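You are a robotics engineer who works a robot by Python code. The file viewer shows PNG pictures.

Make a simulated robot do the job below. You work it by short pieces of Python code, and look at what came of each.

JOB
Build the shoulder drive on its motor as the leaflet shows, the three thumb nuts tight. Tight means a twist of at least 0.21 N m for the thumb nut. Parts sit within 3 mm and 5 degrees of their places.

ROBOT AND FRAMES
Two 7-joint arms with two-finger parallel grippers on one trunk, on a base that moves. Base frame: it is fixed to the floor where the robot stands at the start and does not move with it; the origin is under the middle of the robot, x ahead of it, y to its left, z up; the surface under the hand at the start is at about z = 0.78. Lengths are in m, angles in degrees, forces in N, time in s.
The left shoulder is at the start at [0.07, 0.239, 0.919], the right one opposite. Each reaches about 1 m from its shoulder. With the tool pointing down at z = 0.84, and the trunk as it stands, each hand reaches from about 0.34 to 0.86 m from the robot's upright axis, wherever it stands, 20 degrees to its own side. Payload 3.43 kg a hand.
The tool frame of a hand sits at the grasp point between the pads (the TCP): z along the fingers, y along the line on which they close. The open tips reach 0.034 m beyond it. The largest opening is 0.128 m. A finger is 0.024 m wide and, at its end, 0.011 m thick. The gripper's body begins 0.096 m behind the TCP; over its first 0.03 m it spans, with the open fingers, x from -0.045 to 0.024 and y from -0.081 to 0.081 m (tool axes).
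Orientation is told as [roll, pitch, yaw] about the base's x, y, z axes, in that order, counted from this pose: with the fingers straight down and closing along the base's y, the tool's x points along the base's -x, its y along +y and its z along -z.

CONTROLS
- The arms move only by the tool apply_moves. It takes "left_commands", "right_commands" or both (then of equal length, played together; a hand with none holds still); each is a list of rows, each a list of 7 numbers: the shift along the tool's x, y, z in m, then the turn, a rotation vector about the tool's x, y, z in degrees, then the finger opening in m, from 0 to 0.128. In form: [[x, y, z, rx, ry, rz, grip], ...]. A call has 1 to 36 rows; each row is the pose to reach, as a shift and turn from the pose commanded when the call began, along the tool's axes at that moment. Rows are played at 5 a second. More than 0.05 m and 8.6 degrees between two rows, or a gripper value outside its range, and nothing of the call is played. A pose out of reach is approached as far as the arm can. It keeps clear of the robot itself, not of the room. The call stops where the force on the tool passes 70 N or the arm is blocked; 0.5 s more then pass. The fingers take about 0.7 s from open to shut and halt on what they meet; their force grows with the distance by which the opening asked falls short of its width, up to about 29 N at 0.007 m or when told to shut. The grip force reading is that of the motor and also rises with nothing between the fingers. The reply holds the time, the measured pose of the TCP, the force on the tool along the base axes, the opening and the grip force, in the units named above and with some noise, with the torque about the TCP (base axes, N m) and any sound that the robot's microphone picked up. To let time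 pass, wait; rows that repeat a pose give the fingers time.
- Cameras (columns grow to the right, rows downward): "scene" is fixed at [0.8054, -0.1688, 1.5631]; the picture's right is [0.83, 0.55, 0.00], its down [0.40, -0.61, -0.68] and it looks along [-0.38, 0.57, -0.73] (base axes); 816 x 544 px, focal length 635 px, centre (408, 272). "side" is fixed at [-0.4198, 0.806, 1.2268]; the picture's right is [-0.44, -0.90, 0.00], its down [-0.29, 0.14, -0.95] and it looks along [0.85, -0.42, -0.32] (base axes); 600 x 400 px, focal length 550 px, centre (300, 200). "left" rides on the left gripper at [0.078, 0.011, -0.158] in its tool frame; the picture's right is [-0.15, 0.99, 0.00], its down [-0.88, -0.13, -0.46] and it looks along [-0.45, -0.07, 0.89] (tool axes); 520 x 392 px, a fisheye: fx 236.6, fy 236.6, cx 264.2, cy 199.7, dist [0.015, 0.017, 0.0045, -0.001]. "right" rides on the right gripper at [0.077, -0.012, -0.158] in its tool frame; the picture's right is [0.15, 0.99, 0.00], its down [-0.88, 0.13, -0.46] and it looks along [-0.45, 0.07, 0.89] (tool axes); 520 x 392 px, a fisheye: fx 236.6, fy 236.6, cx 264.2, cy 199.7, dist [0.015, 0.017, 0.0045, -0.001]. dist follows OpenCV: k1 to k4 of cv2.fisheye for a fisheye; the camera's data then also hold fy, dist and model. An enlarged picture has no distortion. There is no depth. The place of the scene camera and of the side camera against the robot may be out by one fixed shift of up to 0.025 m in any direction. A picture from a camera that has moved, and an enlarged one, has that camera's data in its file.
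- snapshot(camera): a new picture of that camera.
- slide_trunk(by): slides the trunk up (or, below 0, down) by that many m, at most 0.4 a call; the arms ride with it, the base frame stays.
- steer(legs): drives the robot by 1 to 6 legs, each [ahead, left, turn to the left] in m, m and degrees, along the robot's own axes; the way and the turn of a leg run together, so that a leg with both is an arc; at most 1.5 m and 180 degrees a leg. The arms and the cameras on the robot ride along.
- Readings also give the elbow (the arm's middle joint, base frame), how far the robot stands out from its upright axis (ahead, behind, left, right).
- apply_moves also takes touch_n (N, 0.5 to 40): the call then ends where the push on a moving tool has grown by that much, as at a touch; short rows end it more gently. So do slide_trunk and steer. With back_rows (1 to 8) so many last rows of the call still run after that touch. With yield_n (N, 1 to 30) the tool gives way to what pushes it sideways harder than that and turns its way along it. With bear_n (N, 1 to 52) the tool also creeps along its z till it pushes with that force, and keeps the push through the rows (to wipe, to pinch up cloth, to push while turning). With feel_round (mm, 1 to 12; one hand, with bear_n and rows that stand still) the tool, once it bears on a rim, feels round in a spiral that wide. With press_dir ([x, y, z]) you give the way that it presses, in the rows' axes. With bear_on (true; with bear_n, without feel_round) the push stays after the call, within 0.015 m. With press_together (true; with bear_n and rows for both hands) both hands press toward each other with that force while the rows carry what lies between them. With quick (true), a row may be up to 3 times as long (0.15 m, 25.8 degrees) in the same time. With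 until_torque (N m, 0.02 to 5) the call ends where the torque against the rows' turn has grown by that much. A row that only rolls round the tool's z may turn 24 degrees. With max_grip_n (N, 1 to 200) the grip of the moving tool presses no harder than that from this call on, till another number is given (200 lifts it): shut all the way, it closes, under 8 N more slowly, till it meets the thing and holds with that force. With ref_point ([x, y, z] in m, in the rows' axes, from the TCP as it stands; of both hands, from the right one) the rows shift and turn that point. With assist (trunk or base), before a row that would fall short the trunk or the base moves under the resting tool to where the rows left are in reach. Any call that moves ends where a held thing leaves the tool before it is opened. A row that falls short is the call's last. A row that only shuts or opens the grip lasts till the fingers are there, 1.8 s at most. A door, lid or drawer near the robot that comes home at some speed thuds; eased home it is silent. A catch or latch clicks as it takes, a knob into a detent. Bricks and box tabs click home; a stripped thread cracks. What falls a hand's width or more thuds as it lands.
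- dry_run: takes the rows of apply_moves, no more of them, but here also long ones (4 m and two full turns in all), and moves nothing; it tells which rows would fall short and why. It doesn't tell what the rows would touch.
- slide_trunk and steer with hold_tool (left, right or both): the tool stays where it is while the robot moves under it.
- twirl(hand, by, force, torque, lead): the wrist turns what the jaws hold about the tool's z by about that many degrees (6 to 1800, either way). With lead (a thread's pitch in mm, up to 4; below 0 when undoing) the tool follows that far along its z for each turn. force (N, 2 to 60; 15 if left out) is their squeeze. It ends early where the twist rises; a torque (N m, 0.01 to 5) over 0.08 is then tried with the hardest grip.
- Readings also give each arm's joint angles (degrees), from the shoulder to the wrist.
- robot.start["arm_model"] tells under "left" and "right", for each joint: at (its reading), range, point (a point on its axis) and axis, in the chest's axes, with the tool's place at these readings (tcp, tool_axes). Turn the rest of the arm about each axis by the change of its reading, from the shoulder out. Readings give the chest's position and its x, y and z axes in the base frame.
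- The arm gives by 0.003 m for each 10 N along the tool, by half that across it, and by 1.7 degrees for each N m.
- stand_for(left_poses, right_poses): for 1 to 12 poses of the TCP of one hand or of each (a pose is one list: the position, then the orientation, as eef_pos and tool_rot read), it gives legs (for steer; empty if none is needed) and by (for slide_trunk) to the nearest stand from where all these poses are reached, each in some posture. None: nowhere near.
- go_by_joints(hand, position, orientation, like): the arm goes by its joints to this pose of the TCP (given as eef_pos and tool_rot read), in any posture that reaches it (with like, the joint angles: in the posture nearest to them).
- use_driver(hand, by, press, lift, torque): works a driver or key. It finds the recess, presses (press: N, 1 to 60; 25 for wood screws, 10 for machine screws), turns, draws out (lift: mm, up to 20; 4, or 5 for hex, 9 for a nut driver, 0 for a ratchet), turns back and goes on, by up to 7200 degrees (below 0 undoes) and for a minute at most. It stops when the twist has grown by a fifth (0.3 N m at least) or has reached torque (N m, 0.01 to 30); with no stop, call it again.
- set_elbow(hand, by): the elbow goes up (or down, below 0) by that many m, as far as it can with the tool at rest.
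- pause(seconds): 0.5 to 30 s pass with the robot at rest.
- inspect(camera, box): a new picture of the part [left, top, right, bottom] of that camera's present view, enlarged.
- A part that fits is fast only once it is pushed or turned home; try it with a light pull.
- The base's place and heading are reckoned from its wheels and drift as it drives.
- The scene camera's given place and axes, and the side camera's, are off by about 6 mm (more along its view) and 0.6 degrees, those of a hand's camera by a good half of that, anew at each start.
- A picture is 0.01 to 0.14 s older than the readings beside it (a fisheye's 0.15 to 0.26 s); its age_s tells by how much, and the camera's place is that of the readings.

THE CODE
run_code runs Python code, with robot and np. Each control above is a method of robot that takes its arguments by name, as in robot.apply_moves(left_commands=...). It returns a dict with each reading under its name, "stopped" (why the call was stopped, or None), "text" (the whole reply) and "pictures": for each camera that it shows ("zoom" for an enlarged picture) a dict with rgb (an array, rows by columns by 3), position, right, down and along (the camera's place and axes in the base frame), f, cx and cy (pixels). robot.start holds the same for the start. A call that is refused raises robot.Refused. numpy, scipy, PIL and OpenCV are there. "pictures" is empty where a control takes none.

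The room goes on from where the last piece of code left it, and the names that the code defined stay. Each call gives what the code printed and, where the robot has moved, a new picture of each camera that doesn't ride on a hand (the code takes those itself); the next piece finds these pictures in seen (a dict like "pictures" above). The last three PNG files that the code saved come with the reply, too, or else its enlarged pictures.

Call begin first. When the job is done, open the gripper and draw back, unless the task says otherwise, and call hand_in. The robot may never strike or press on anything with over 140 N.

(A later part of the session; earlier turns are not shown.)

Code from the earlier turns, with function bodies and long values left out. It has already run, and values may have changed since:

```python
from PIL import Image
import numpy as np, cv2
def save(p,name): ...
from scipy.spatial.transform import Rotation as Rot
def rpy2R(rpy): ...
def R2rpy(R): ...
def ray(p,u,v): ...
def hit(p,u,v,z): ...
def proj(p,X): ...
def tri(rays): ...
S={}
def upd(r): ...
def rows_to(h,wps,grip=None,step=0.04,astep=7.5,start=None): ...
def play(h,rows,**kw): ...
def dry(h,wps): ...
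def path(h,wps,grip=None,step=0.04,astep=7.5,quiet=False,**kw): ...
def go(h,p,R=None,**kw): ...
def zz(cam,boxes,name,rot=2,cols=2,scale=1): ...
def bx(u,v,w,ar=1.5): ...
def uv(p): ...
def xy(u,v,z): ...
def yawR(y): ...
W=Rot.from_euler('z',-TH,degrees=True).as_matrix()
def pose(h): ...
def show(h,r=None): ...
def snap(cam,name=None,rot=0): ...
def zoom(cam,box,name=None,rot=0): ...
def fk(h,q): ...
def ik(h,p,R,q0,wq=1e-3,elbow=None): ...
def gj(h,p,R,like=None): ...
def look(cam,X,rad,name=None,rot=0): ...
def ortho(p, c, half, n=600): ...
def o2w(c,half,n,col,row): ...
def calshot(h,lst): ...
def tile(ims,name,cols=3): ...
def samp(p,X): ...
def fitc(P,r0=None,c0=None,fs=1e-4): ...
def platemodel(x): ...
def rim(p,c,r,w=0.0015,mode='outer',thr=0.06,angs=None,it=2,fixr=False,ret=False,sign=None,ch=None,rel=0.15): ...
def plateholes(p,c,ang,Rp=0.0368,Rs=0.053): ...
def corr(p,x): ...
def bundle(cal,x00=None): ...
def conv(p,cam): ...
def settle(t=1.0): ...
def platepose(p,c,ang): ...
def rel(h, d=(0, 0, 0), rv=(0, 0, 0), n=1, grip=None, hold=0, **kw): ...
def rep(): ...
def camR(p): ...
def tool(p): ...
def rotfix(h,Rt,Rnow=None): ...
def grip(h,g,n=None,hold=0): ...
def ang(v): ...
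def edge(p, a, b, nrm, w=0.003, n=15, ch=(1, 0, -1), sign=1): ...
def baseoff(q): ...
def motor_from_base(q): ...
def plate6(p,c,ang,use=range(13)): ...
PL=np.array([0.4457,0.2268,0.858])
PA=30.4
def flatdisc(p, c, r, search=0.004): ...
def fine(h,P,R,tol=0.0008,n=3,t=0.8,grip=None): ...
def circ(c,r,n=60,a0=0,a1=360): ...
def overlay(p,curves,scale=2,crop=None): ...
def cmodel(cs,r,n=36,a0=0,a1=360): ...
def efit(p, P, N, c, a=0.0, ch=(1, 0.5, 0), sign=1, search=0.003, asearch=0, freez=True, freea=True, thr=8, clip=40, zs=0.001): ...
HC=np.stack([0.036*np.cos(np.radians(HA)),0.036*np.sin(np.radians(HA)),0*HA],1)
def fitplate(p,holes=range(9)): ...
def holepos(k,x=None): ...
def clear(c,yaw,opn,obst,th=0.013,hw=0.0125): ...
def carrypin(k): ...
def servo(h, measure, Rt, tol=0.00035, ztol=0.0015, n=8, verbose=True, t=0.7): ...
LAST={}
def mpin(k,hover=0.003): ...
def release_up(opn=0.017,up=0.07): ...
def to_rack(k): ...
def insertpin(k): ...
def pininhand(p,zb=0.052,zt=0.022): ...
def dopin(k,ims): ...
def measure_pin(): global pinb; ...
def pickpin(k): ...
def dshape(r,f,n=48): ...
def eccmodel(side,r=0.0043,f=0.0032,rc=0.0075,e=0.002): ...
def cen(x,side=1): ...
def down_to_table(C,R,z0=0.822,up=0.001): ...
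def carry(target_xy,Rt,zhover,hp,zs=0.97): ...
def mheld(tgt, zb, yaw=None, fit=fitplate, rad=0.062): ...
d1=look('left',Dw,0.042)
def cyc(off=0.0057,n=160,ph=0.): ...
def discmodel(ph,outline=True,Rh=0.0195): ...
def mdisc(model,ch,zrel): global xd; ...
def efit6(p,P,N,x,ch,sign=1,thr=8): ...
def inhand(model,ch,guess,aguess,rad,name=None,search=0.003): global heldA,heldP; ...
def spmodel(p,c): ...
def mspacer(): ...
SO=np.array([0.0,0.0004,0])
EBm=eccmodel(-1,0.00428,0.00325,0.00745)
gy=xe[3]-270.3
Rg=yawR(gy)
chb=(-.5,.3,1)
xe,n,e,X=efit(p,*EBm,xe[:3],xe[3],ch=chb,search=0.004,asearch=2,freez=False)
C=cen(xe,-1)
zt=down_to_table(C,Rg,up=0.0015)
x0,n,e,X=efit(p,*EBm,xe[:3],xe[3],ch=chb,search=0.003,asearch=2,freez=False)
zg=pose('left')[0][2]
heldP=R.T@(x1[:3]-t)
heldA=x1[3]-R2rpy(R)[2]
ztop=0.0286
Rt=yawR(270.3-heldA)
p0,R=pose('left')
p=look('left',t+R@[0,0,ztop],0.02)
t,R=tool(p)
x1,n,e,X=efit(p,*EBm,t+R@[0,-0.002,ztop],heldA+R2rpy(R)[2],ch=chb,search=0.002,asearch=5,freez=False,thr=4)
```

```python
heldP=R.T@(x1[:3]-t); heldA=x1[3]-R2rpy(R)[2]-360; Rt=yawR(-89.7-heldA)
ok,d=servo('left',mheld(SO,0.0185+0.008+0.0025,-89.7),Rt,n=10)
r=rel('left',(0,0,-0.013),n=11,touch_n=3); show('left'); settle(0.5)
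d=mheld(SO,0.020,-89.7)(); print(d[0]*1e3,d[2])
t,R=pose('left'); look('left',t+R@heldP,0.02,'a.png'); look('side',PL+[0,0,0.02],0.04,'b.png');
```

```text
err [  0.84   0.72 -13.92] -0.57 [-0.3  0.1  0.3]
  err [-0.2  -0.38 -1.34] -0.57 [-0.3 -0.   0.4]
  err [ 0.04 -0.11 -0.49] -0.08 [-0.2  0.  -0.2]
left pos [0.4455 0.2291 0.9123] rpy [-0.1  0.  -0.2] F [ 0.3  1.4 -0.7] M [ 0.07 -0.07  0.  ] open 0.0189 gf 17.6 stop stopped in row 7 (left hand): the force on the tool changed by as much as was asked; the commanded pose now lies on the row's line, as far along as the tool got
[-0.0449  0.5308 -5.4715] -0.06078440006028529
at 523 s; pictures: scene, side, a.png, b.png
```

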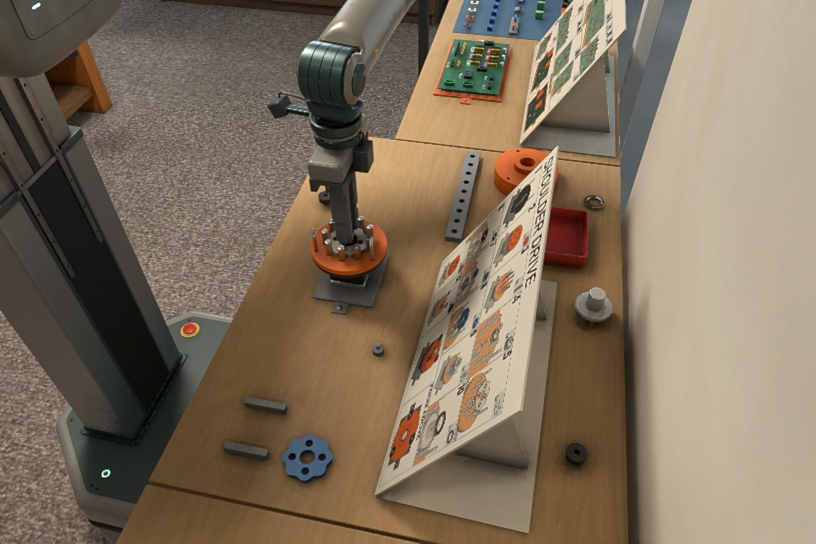

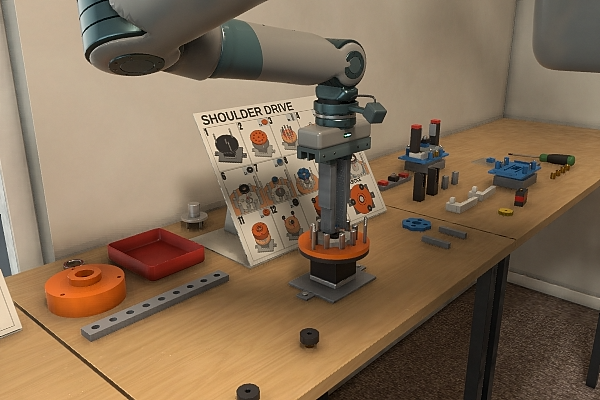

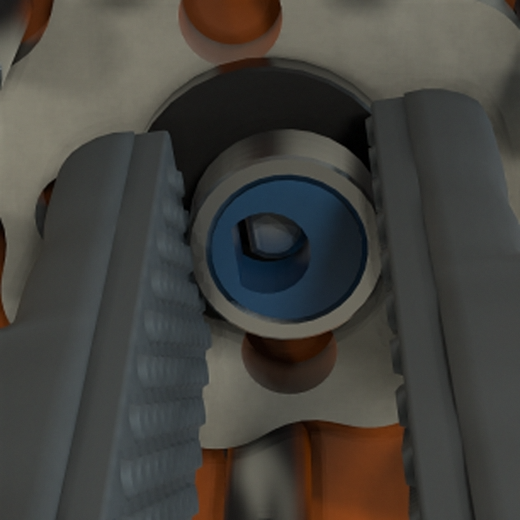

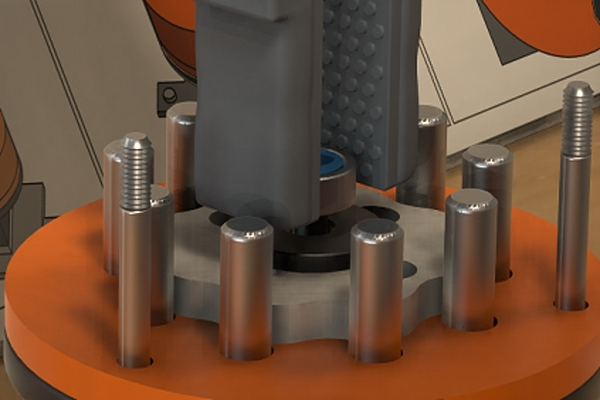

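```python
for it in range(4):
    rel('left',(d[0][0]*0.8,d[0][1]*0.9,0)); settle(0.6); d=mheld(SO,0.020,-89.7)(); print(d[0]*1e3); show('left')
    if np.linalg.norm(d[0][:2])<0.0003: break
r=rel('left',(0,0,-0.010),n=10,touch_n=6,yield_n=1.5); show('left'); settle(0.5)
d=mheld(SO,0.020,-89.7)(); print(d[0]*1e3,d[2])
t,R=pose('left'); look('left',t+R@heldP,0.02,'a.png'); look('side',PL+[0,0,0.02],0.04,'b.png');
```

```text
[-0.1427  0.4681 -5.5857]
left pos [0.4453 0.229  0.9126] rpy [-0.1  0.1 -0.3] F [-0.2  0.9 -0.1] M [ 0.02 -0.01  0.02] open 0.0189 gf 16.8 stop None
[ 0.2991 -0.4302 -5.7692]
left pos [0.4456 0.2301 0.9108] rpy [-0.2  0.  -0.1] F [-0.3  1.  -0.1] M [-0.01 -0.04  0.  ] open 0.0189 gf 17.8 stop None
[-0.299   0.1455 -5.2898]
left pos [0.4454 0.2285 0.9129] rpy [-0.1  0.  -0.3] F [-0.   0.2 -0.2] M [ 0.03 -0.02  0.03] open 0.0189 gf 17.0 stop None
[-0.3182  0.1506 -5.3481]
left pos [0.4454 0.2285 0.9129] rpy [-0.1  0.1 -0.2] F [0.6 0.3 0.1] M [ 0.03 -0.02  0.01] open 0.0189 gf 16.9 stop None
left pos [0.445  0.2287 0.9062] rpy [-0.1  0.  -0.3] F [ 0.1 -0.1 -0.3] M [ 0.06 -0.    0.  ] open 0.0189 gf 17.8 stop stopped in row 10 (left hand): the force on the tool changed by as much as was asked; the commanded pose now lies on the row's line, as far along as the tool got
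[-0.0912  0.175   0.8391] -0.10159335631654187
at 530 s; pictures: scene, side, a.png, b.png
```

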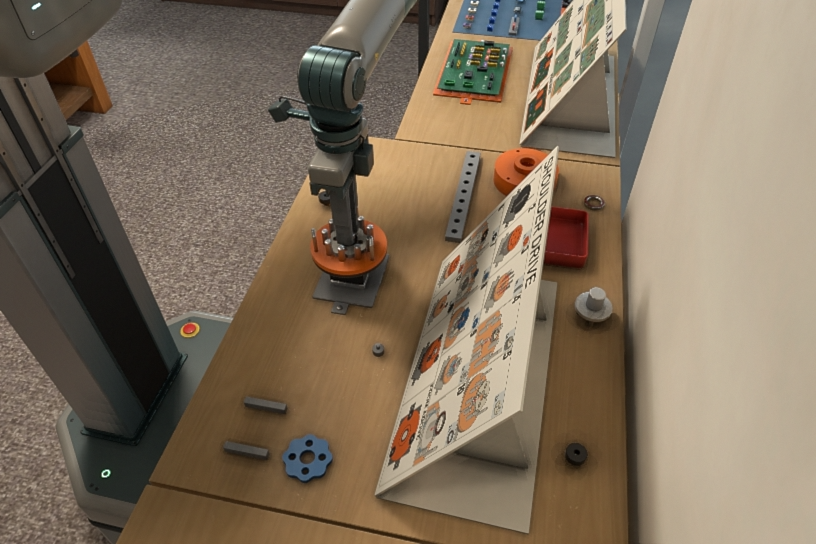

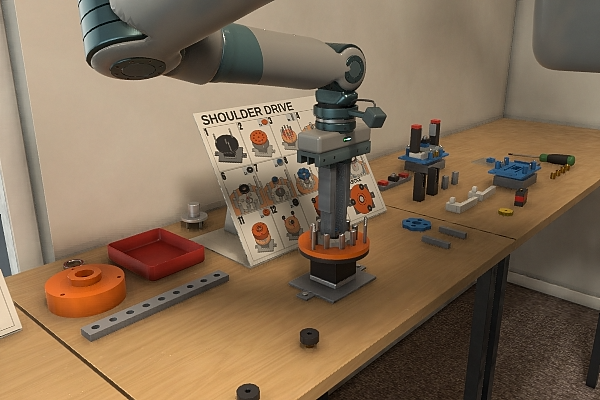

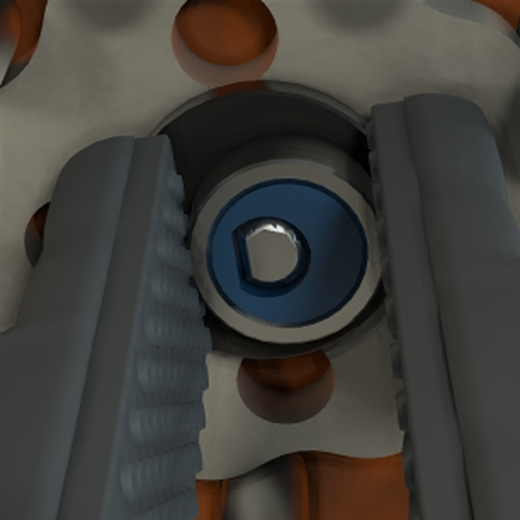

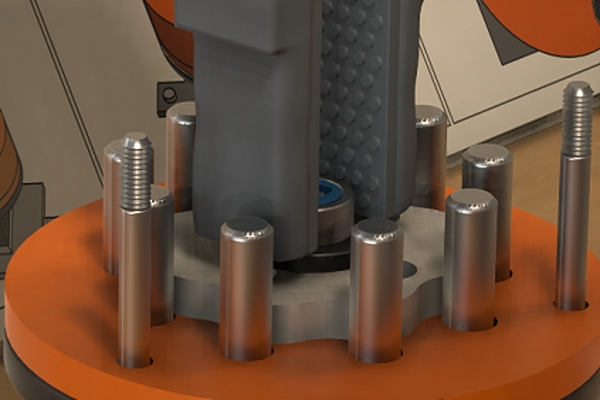

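```python
release_up(0.025,0.05); go('left',[0.465,0.227,0.96],yawR(0),grip=0.1); settle()
pb=look('left',PL+[0,0,0.01],0.062); xpb,n,e,X=fitplate(pb); print(xpb,n)
sh=look('left',xpb[:3]+[0,0,0.019],0.016)
xe,n,e,X2=efit(sh,*EBm,xpb[:3]+[0,0,0.0192],-89.7,ch=chb,search=0.001,asearch=5,freez=False,thr=4); print((xe[:3]-xpb[:3])*1e3,xe[3],n,(cen(xe,-1)-xpb[:3])*1e3)
tile([pb['rgb'],overlay(sh,[X2],1),look('side',PL+[0,0,0.02],0.04)['rgb']],'a.png')
print(pose('right')[0])
for y in (0,-20,20,-45):
    dry('left',[([0.47,0.05,0.96],yawR(y)),([0.477,-0.097,0.9],yawR(y)),([0.477,-0.097,0.815],yawR(y))])
```

```text
left pos [0.4454 0.2284 0.9065] rpy [-0.1  0.1 -0.3] F [ 0.3 -0.3 -0.7] M [-0.02 -0.02  0.01] open 0.0264 gf 0.0 stop None
left pos [0.4647 0.2247 0.9579] rpy [-0.3 -0.2  0.2] F [-0.4 -0.7 -0.8] M [ 0.    0.01 -0.01] open 0.1003 gf 0.1 stop None
[ 0.446   0.2285  0.8568 30.2926] 165
[-0.0493  0.3333 19.2   ] -89.94919053149742 118 [-0.0511  2.3333 19.2   ]
[ 0.4207 -0.2488  1.4703]
left hand would fall short: row 2, 3 (row 2: joint 2 at its end (1 is at the shoulder); short by 0.022 m and 0.0 degrees; no clear posture reaches the last pose from here; it does with the base 0.0 m ahead and -0.1 to the left; it does with the tool turned by [-14.0, -5.0, 0.0] degrees about the base axes; with assist the robot looks for a place from which the rows are in reach)
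left hand would fall short: row 2, 3 (row 2: joint 2 at its end (1 is at the shoulder); short by 0.022 m and 0.0 degrees; no clear posture reaches the last pose from here; it does with the base 0.0 m ahead and -0.1 to the left; it does with the tool turned by [-10.0, -11.0, 0.0] degrees about the base axes; with assist the robot looks for a place from which the rows are in reach)
left hand would fall short: row 2, 3 (row 2: joint 2 at its end (1 is at the shoulder); short by 0.022 m and 0.0 degrees; no clear posture reaches the last pose from here; it does with the base 0.0 m ahead and -0.1 to the left; it does with the tool turned by [-11.0, -10.0, 0.0] degrees about the base axes; with assist the robot looks for a place from which the rows are in reach)
left hand would fall short: row 3, 4 (row 3: the arm would meet the robot's body; short by 0.023 m and 0.0 degrees; no clear posture reaches the last pose from here; it does with the base 0.0 m ahead and -0.1 to the left; it does with the tool turned by [-14.0, -5.0, 0.0] degrees about the base axes; with assist the robot looks for a place from which the rows are in reach)
at 535 s; pictures: scene, side, a.png
```

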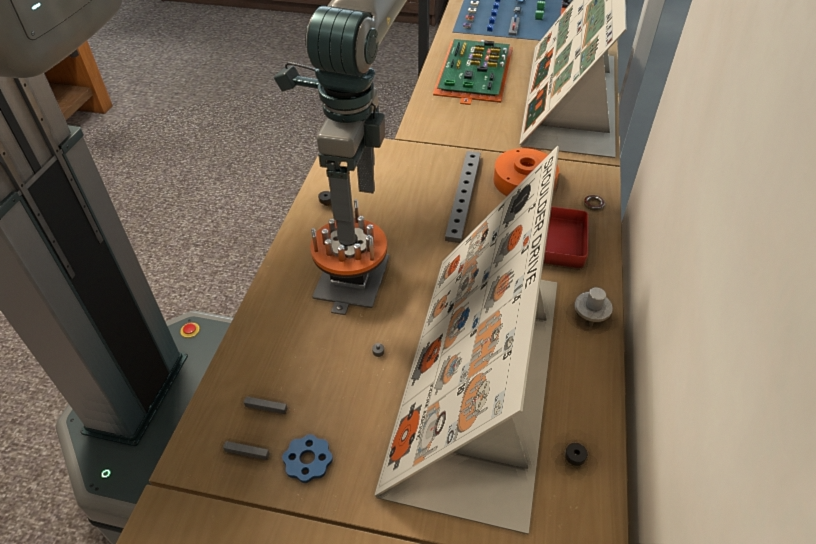

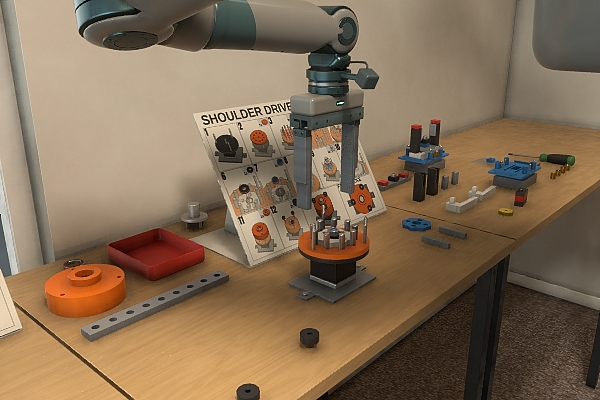

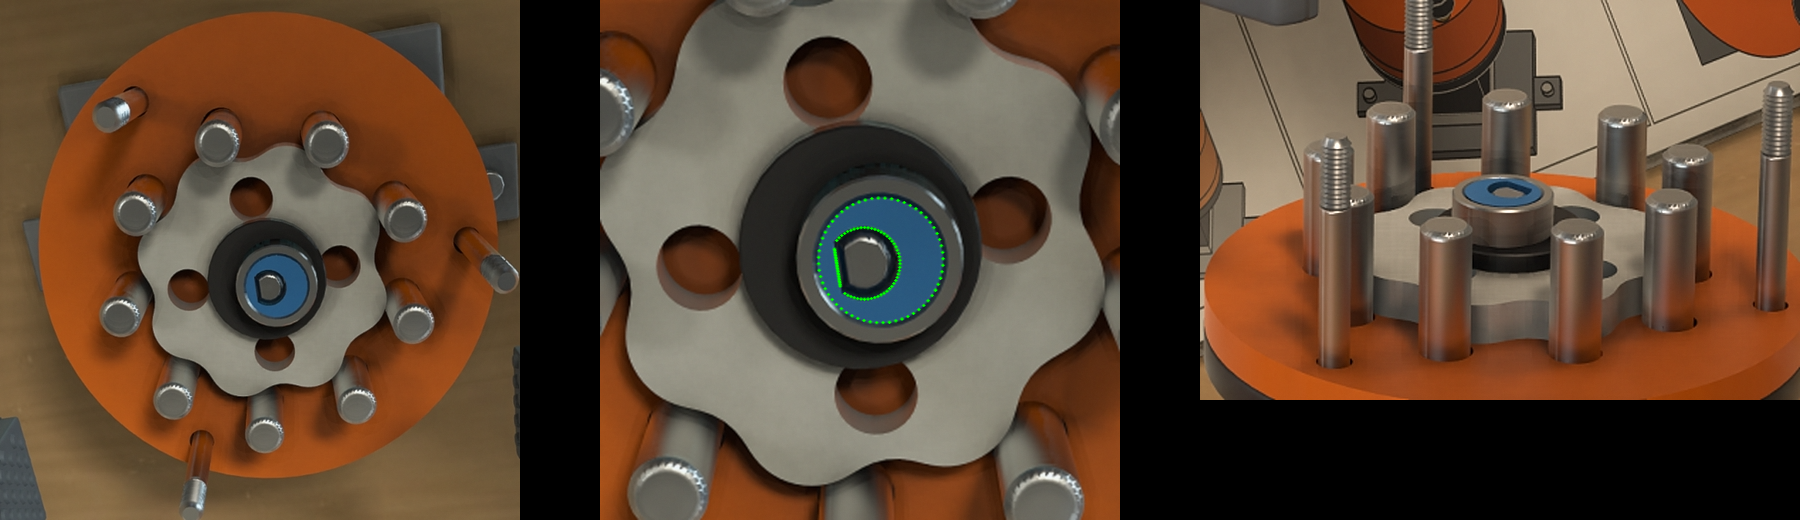

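```python
TB=(cen(xe,-1)-xpb[:3])[:2].copy()
go('left',[0.465,0.227,1.0],yawR(0),grip=0.1)
r=upd(robot.steer(legs=[[0,-0.11,0]])); show('left'); print(S['robot x, y, heading'])
dry('left',[([0.50,-0.09,0.92],yawR(0)),([0.477,-0.097,0.815],yawR(0))])
dry('left',[([0.50,-0.09,0.92],yawR(-30)),([0.477,-0.097,0.815],yawR(-30)),([0.445,0.227,0.97],yawR(0))])
```

```text
left pos [0.4643 0.227  1.001 ] rpy [ 0.2 -0.2 -0.3] F [0.  0.1 0.5] M [0.01 0.01 0.02] open 0.1003 gf 0.1 stop None
left pos [0.4638 0.1192 1.0021] rpy [ 0.1 -0.1 -0.4] F [0.9 0.1 0.6] M [ 0.    0.   -0.01] open 0.1003 gf 0.1 stop None
[-0.0349, 0.0981, 21.0]
every row is in reach
every row is in reach
at 538 s; pictures: scene, side
```

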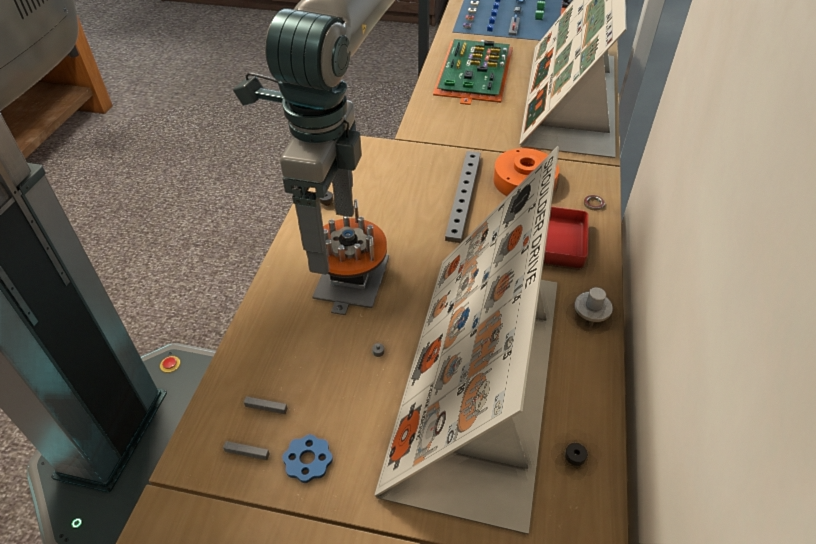

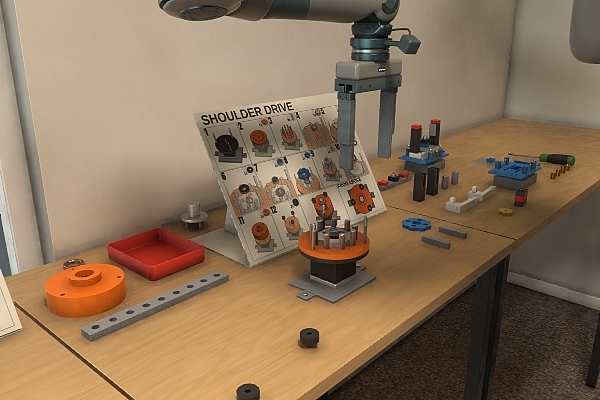

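```python
def rereg(search=0.008):
    global PL,PA
    p=look('left',PL+[0,0,0.01],0.068)
    P,N=cmodel([[0,0,0]],0.06,120); x,n,e,X=efit(p,P,-N,PL,0,ch=(1,0,-.6),search=search,freea=False)
    PL0=PL.copy(); PL=np.r_[x[:2],PL[2]]; x,n,e,X=fitplate(p); PL=np.r_[x[:2],PL[2]]; PA=x[3]; print('plate',x,n,'moved',(PL-PL0)*1e3); return p,X
go('left',[0.465,0.227,0.97],yawR(0),grip=0.1); settle(); p,X=rereg(); ims=[overlay(p,[X],1)]
path('left',[([0.47,0.0,0.97],yawR(0)),([0.50,-0.10,0.89],yawR(0))],grip=0.11); settle(); print(S['left_joint angles'])
Db=np.array([0.478,-0.097,0.789]); d2=look('left',Db,0.045)
c_,r_,e_=rim(d2,Db,0.0103,0.005,mode='outer',sign=1,ch=chb,it=3,thr=0.1); print(c_,r_,e_); Db=c_
ims.append(ortho(d2,Db,0.04,520)); tile(ims,'a.png')
```

```text
left pos [0.4623 0.2246 0.9711] rpy [ 0.2 -0.1 -0. ] F [ 0.2 -0.1 -0.1] M [-0.05 -0.01  0.01] open 0.1003 gf 0.0 stop None
plate [ 0.4448  0.2279  0.8563 30.3032] 128 moved [-0.9374  1.072   0.    ]
left pos [ 0.5044 -0.0999  0.8895] rpy [0.  0.1 0.1] F [-1.   0.3  0.2] M [-0.02  0.02 -0.01] open 0.1105 gf 0.1 stop None
[66.8, -10.9, -98.6, 71.8, 69.3, -79.4, 86.7]
[ 0.4795 -0.1005  0.789 ] 0.010310315349544592 2.09460810391901e-06
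at 544 s; pictures: scene, side, a.png
```

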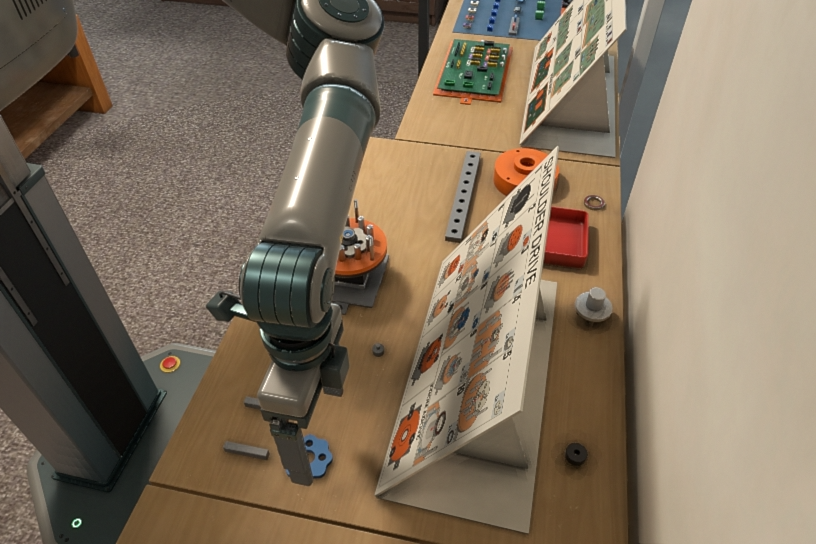

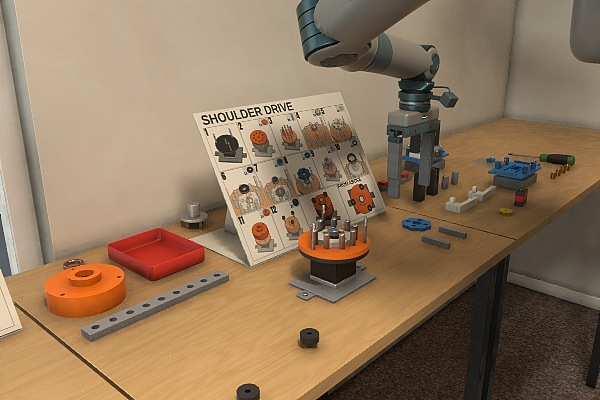

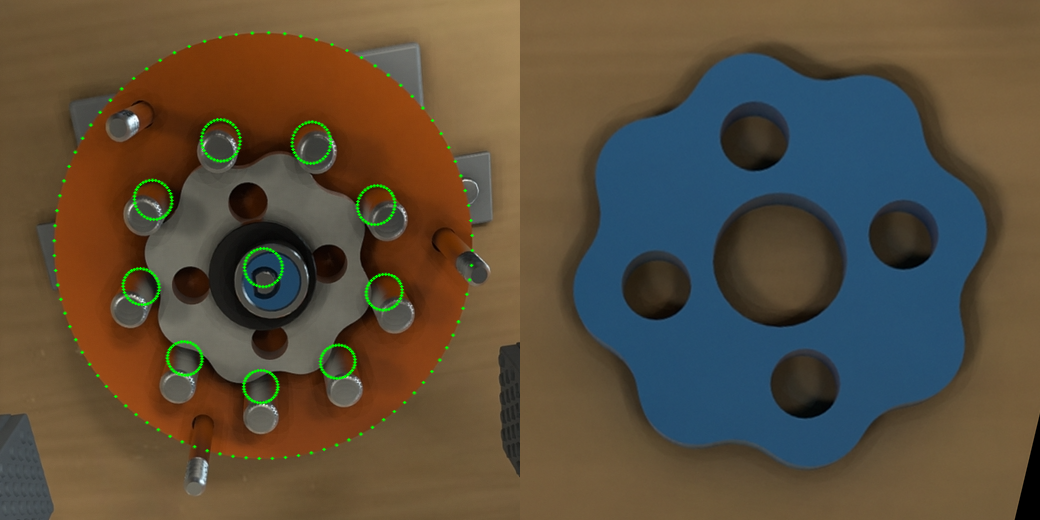

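```python
def phase(p,c,a0,ph0,ch):
    xh,n,e,X=efit(p,*discmodel(0,False),c,a0,ch=ch,search=0.0005,asearch=2)
    P,N=cyc(); xo,n2,e2,X2=efit(p,P,-N,xh[:3],xh[3]+ph0,ch=ch,search=0.00025,asearch=6)
    print('holes',xh,n,round(e,3),'outline',xo,n2,round(e2,3),'phase',xo[3]-xh[3]); return overlay(p,[X,X2],2)
tile([phase(d1,[0.3963,0.0445,0.7895],17.25,0,(0,1,2)),phase(d2,Db,11.7,22.5,chb)],'a.png')
```

```text
holes [ 0.3963  0.0445  0.7891 17.2625] 204 0.04 outline [ 0.3962  0.0445  0.7897 17.2453] 158 0.035 phase -0.017174773664304865
holes [ 0.4795 -0.1005  0.7889 11.5365] 202 0.039 outline [ 0.4794 -0.1005  0.7894 34.0399] 148 0.036 phase 22.50337336327781
at 544 s; pictures: none, as the robot has not moved
```

```python
DBm=discmodel(22.5); xd=np.r_[Db,11.54]
Rg=yawR(xd[3]-22.5); C=xd[:3]
path('left',[([C[0],C[1],0.87],Rg),([C[0],C[1],0.835],Rg)],grip=0.078); settle(); print(S['left_joint angles'])
def mdisc(model,ch,zrel,dyaw=0):
    def f():
        global xd
        p=look('left',xd[:3],0.042); xd,n,e,X=efit(p,*model,xd[:3],xd[3],ch=ch,search=0.003,asearch=1); t,R=tool(p); LAST.update(p=p,X=X,n=n); assert n>120,n
        return xd[:3]-(t+R@[0,0,zrel]),R,xd[3]+dyaw-R2rpy(R)[2]
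    return f
ok,d=servo('left',mdisc(DBm,chb,0.0343-0.0038,-22.5),Rg,tol=0.001,ztol=0.0006,n=8); show('left'); print(xd,ok)
assert abs(d[2])<0.001
grip('left',0.0,18,hold=1)
rel('left',(0,0,0.02),n=4); settle(); show('left')
inhand(DBm,chb,[0,0,0.0305],22.5,0.042,'a.png');
t,R=pose('left'); look('side',t+R@[0,0,0.03],0.05,'b.png');
```

```text
left pos [ 0.4789 -0.0997  0.8361] rpy [ -0.2   0.2 -11.1] F [-0.1  1.4  0.5] M [-0.01  0.01  0.01] open 0.0783 gf 0.2 stop None
[63.1, -11.6, -103.2, 70.2, 67.0, -74.7, 77.2]
  err [  0.86  -0.2  -16.57] 0.05 [ -0.3   0.2 -11.1]
  err [-0.67 -0.59 -2.01] 0.06 [ -0.3   0.2 -11. ]
  err [ 0.6  -0.24  0.04] 0.05 [ -0.3   0.2 -11. ]
left pos [ 0.4782 -0.0992  0.8183] rpy [ -0.1   0.2 -11. ] F [-0.2 -0.2 -0.7] M [-0.03  0.01 -0.02] open 0.0783 gf 0.1 stop None
[ 0.4791 -0.1001  0.7891 11.5732] True
left pos [ 0.4781 -0.0996  0.8181] rpy [  0.1   0.1 -10.9] F [0.7 0.6 0.9] M [-0.01  0.01 -0.02] open 0.0601 gf 17.2 stop None
left pos [ 0.4789 -0.1011  0.8378] rpy [  0.1   0.1 -10.9] F [ 0.   0.3 -0.3] M [-0.   -0.01  0.02] open 0.0601 gf 17.6 stop None
in hand [-0.38  0.08 30.26] 22.5 281 6dof [-0.41  0.07 30.34] tilt [ 0.1  -0.14] tool [  0.01   0.1  -11.04] 288
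at 552 s; pictures: scene, side, a.png, b.png
```

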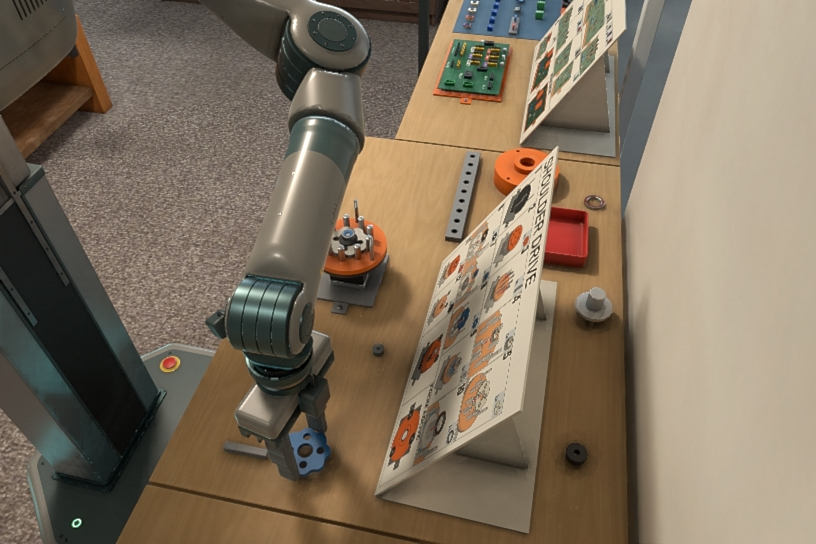

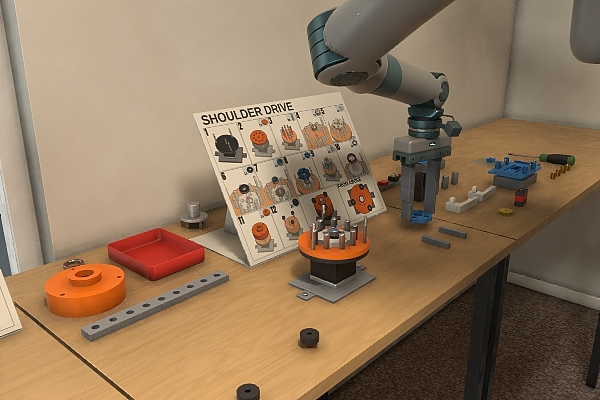

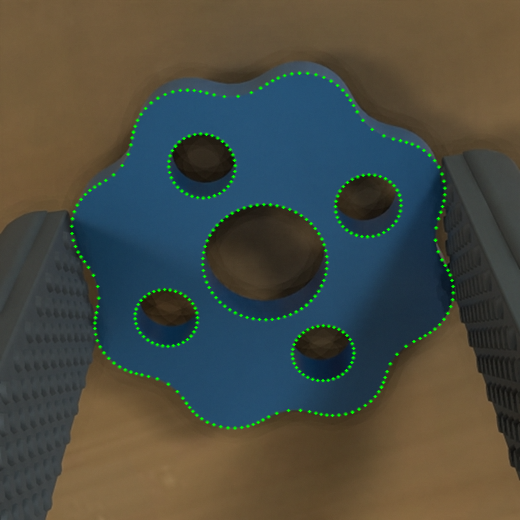

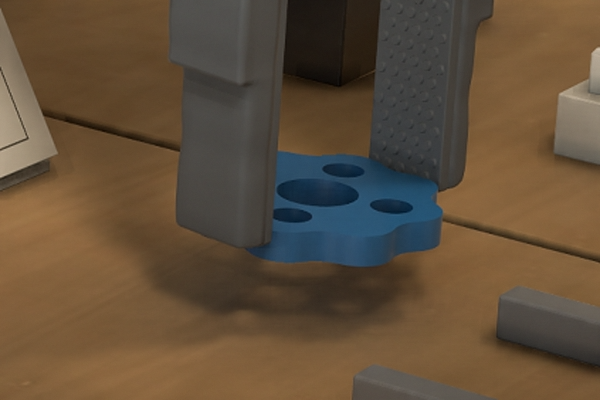

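```python
def fitplate(p,holes=range(9)):
    P,N=cmodel(HC[list(holes)],0.00523); P3,N3=cmodel([[0,0,0]],0.06,140); Rz=Rot.from_euler('z',PA,degrees=True).as_matrix()
    keep=((p['position']-PL-P3@Rz.T)*(N3@Rz.T)).sum(1)<-0.002
    keep1=((p['position']-PL-P@Rz.T)*(N@Rz.T)).sum(1)>-0.01
    return efit(p,np.r_[P[keep1],P3[keep]],np.r_[N[keep1],-N3[keep]],PL,PA,ch=(1,0,-.6),thr=4,clip=25,zs=0.002)
def mheld(tgt,zb,yaw=None,rad=0.064):
    def f():
        p=look('left',PL+[0,0,0.006],rad); x,n,e,X=fitplate(p); t,R=tool(p); LAST.update(p=p,x=x,X=X,n=n)
        assert n>45,n
        B=t+R@heldP
        return x[:3]+[tgt[0],tgt[1],zb]-B,R,(None if yaw is None else yaw+(PA-30.4)-(R2rpy(R)[2]+heldA))
    return f
TB=np.array([-0.00005,0.0022]); Rt=yawR(0.3-heldA)
carry(PL[:2]+TB,Rt,0.858+0.024+0.008+0.010,heldP)
ok,d=servo('left',mheld(TB,0.025+0.008+0.002,0.4),Rt,tol=0.0004,n=10)
Image.fromarray(overlay(LAST['p'],[LAST['X']])).save('a.png'); print(ok,LAST['n'],LAST['x'])
r=rel('left',(0,0,-0.010),n=10,touch_n=3); show('left'); settle(0.5)
d=mheld(TB,0.030,0.4)(); print(d[0]*1e3,d[2])
inhand(DBm,chb,heldP,heldA,0.045,'b.png',search=0.001); tile([look('side',PL+[0,0,0.02],0.04)['rgb'],look('scene',PL+[0,0,0.02],0.04)['rgb']],'c.png')
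```

```text
left pos [0.4465 0.2308 0.9307] rpy [  0.1  -0.1 -22.2] F [ 0.2  0.  -0.1] M [-0.05  0.02  0.01] open 0.0601 gf 16.8 stop None
  err [-1.55 -1.95 -7.72] 0.0 [  0.1   0.  -22.2]
  err [ 0.68 -0.12  0.27] 0.02 [  0.   -0.1 -22.2]
  err [ 0.62 -0.23  0.05] 0.02 [  0.   -0.1 -22.2]
  err [-0.09 -0.24  0.79] 0.03 [  0.2  -0.1 -22.2]
True 90 [ 0.4451  0.2272  0.8581 30.3072]
left pos [0.4442 0.2285 0.9189] rpy [  0.1  -0.1 -22.2] F [0.1 0.4 0.2] M [-0.02 -0.    0.  ] open 0.0601 gf 17.2 stop stopped in row 8 (left hand): the force on the tool changed by as much as was asked; the commanded pose now lies on the row's line, as far along as the tool got
[ 0.6154  0.2489 -0.183 ] 0.01936484465644528
in hand [-0.36  0.04 30.27] 22.49 265 6dof [-0.39  0.02 30.35] tilt [ 0.07 -0.14] tool [  0.05   0.06 -22.21] 265
at 564 s; pictures: scene, side, a.png, b.png, c.png
```

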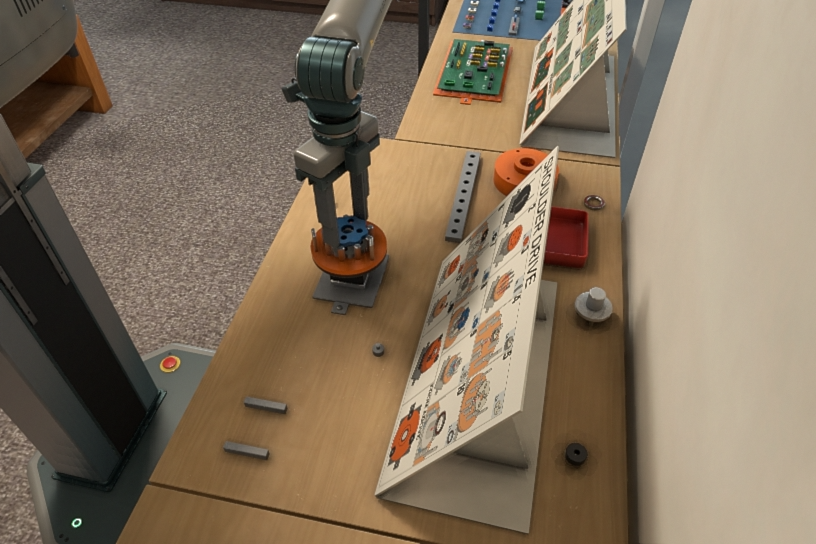

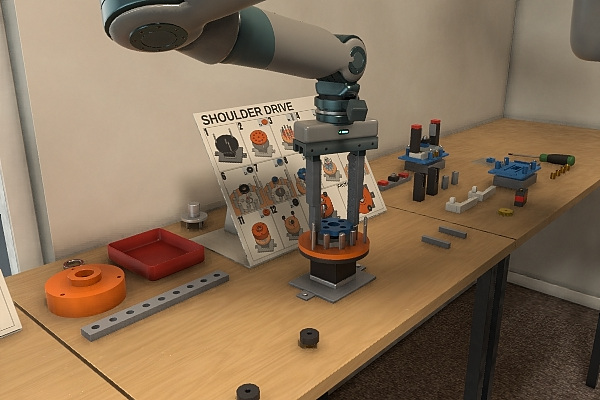

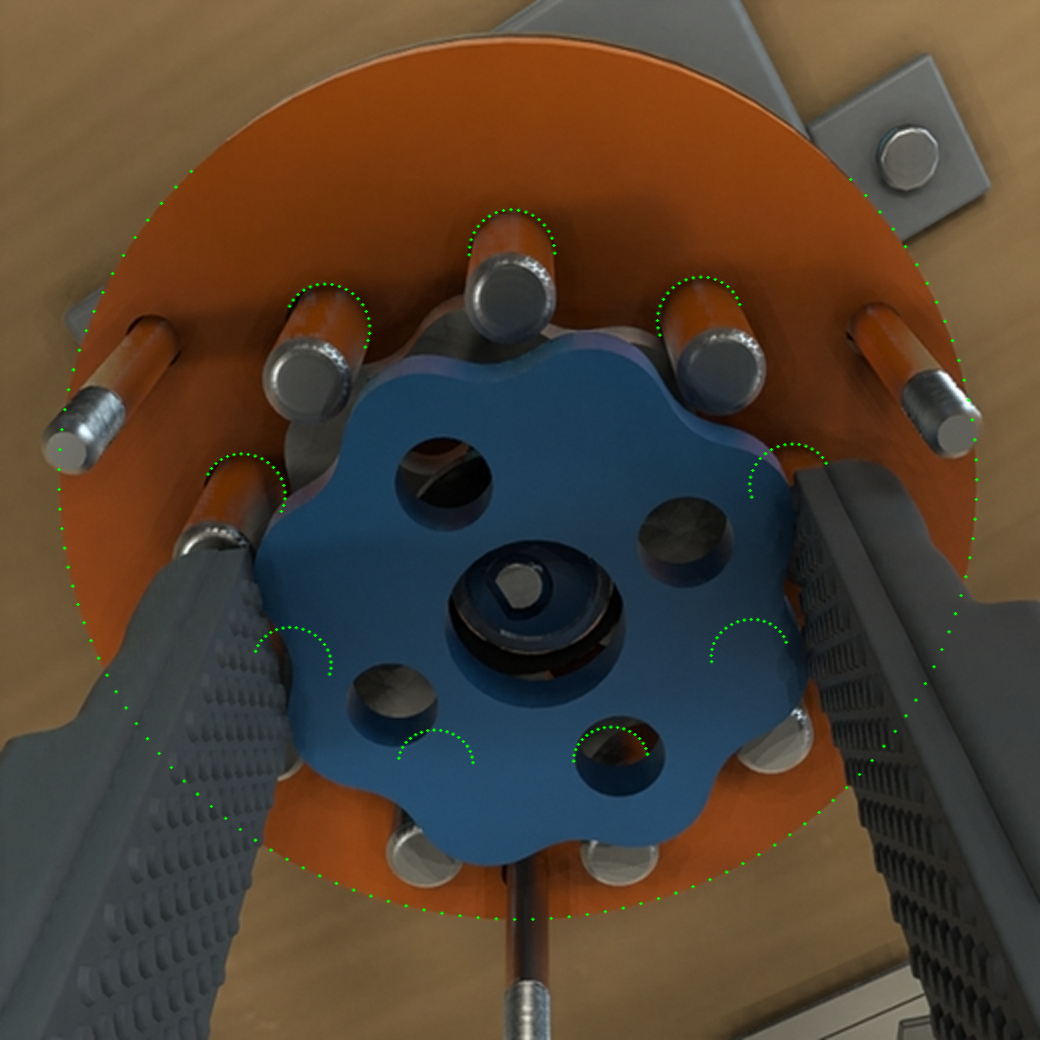

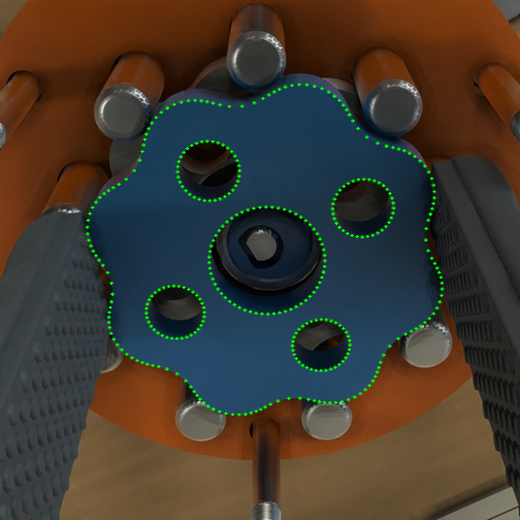

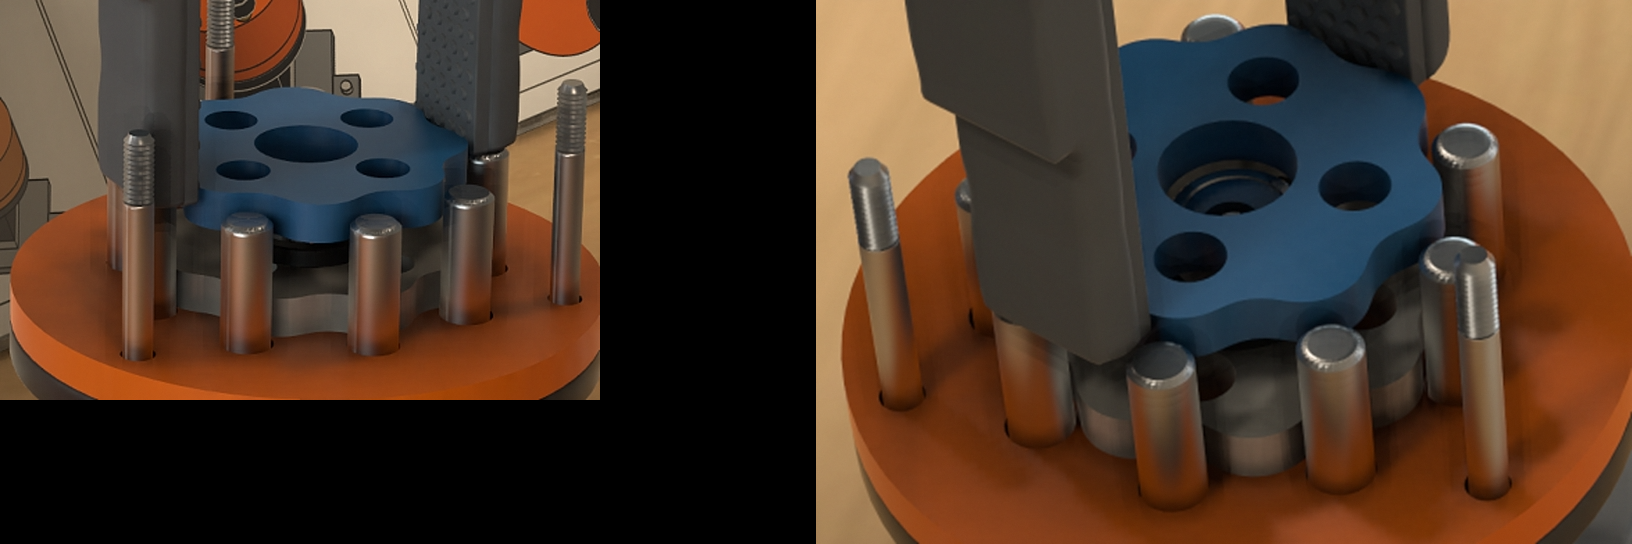

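```python
for it in range(8):
    d=mheld(TB,0.0303,0.4)()[0]; F=W@np.array(S['left_wrist_force']); print(d*1e3,F)
    if np.linalg.norm(d[:2])<0.00035 and d[2]>-0.0008 and F[2]<2: break
    rel('left',[d[0]*0.7,d[1]*0.7,0.0006 if F[2]>2 else min(0,d[2])*0.8]); settle(0.7)
r=grip('left',0.066,hold=1)
r=rel('left',(0,0,0.03),n=5,touch_n=6); go('left',[0.465,0.227,0.96],yawR(0),grip=0.1); settle()
pb=look('left',PL+[0,0,0.01],0.064); xpb,n,e,X=fitplate(pb); print(xpb,n)
xb,n,e,X=efit(pb,*DBm,xpb[:3]+[0,0.002,0.0192],0.4,ch=chb,search=0.001,asearch=2,thr=4); x6,n6,X=efit6(pb,*DBm,xb,chb,thr=4); print((xb[:3]-xpb[:3])*1e3,xb[3],n,x6[4:])
Image.fromarray(overlay(pb,[X],2)).save('a.png')
tile([look('side',PL+[0,0,0.02],0.04)['rgb'],look('scene',PL+[0,0,0.02],0.04)['rgb']],'c.png')
```

```text
[0.6435 0.2843 0.137 ] [-0.0418  0.4453  0.6   ]
[ 0.3292 -0.5165 -0.2777] [ 0.0876  0.5023 -1.2   ]
[ 0.3586 -0.495  -0.2749] [-0.156  0.704 -0.1  ]
[-0.314   0.423   0.7036] [0.0514 0.4091 3.    ]
[ 0.1282 -0.4394  0.4415] [ 0.3577 -0.4605 -0.3   ]
[-0.9064  0.3438  0.0422] [-0.352 -0.078  0.4  ]
[-0.9313  0.2378  0.0915] [-0.8905 -0.0836 -1.    ]
[ 0.5143 -0.3187  0.0536] [-0.6831 -0.3786  0.3   ]
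left pos [0.4446 0.2291 0.9191] rpy [  0.   -0.1 -22.2] F [-0.4 -0.1  0.6] M [ 0.    0.   -0.03] open 0.0684 gf 0.0 stop None
left pos [0.4654 0.2293 0.9599] rpy [-0.3  0.1  0.1] F [ 0.6 -0.8  0.3] M [ 0.02 -0.02  0.  ] open 0.1003 gf 0.1 stop None
[ 0.4443  0.2271  0.858  30.2529] 145
[-0.4779  2.3243 20.8868] 0.261232939149749 319 [ 0.137  -0.0174]
at 578 s; pictures: scene, side, a.png, c.png
```

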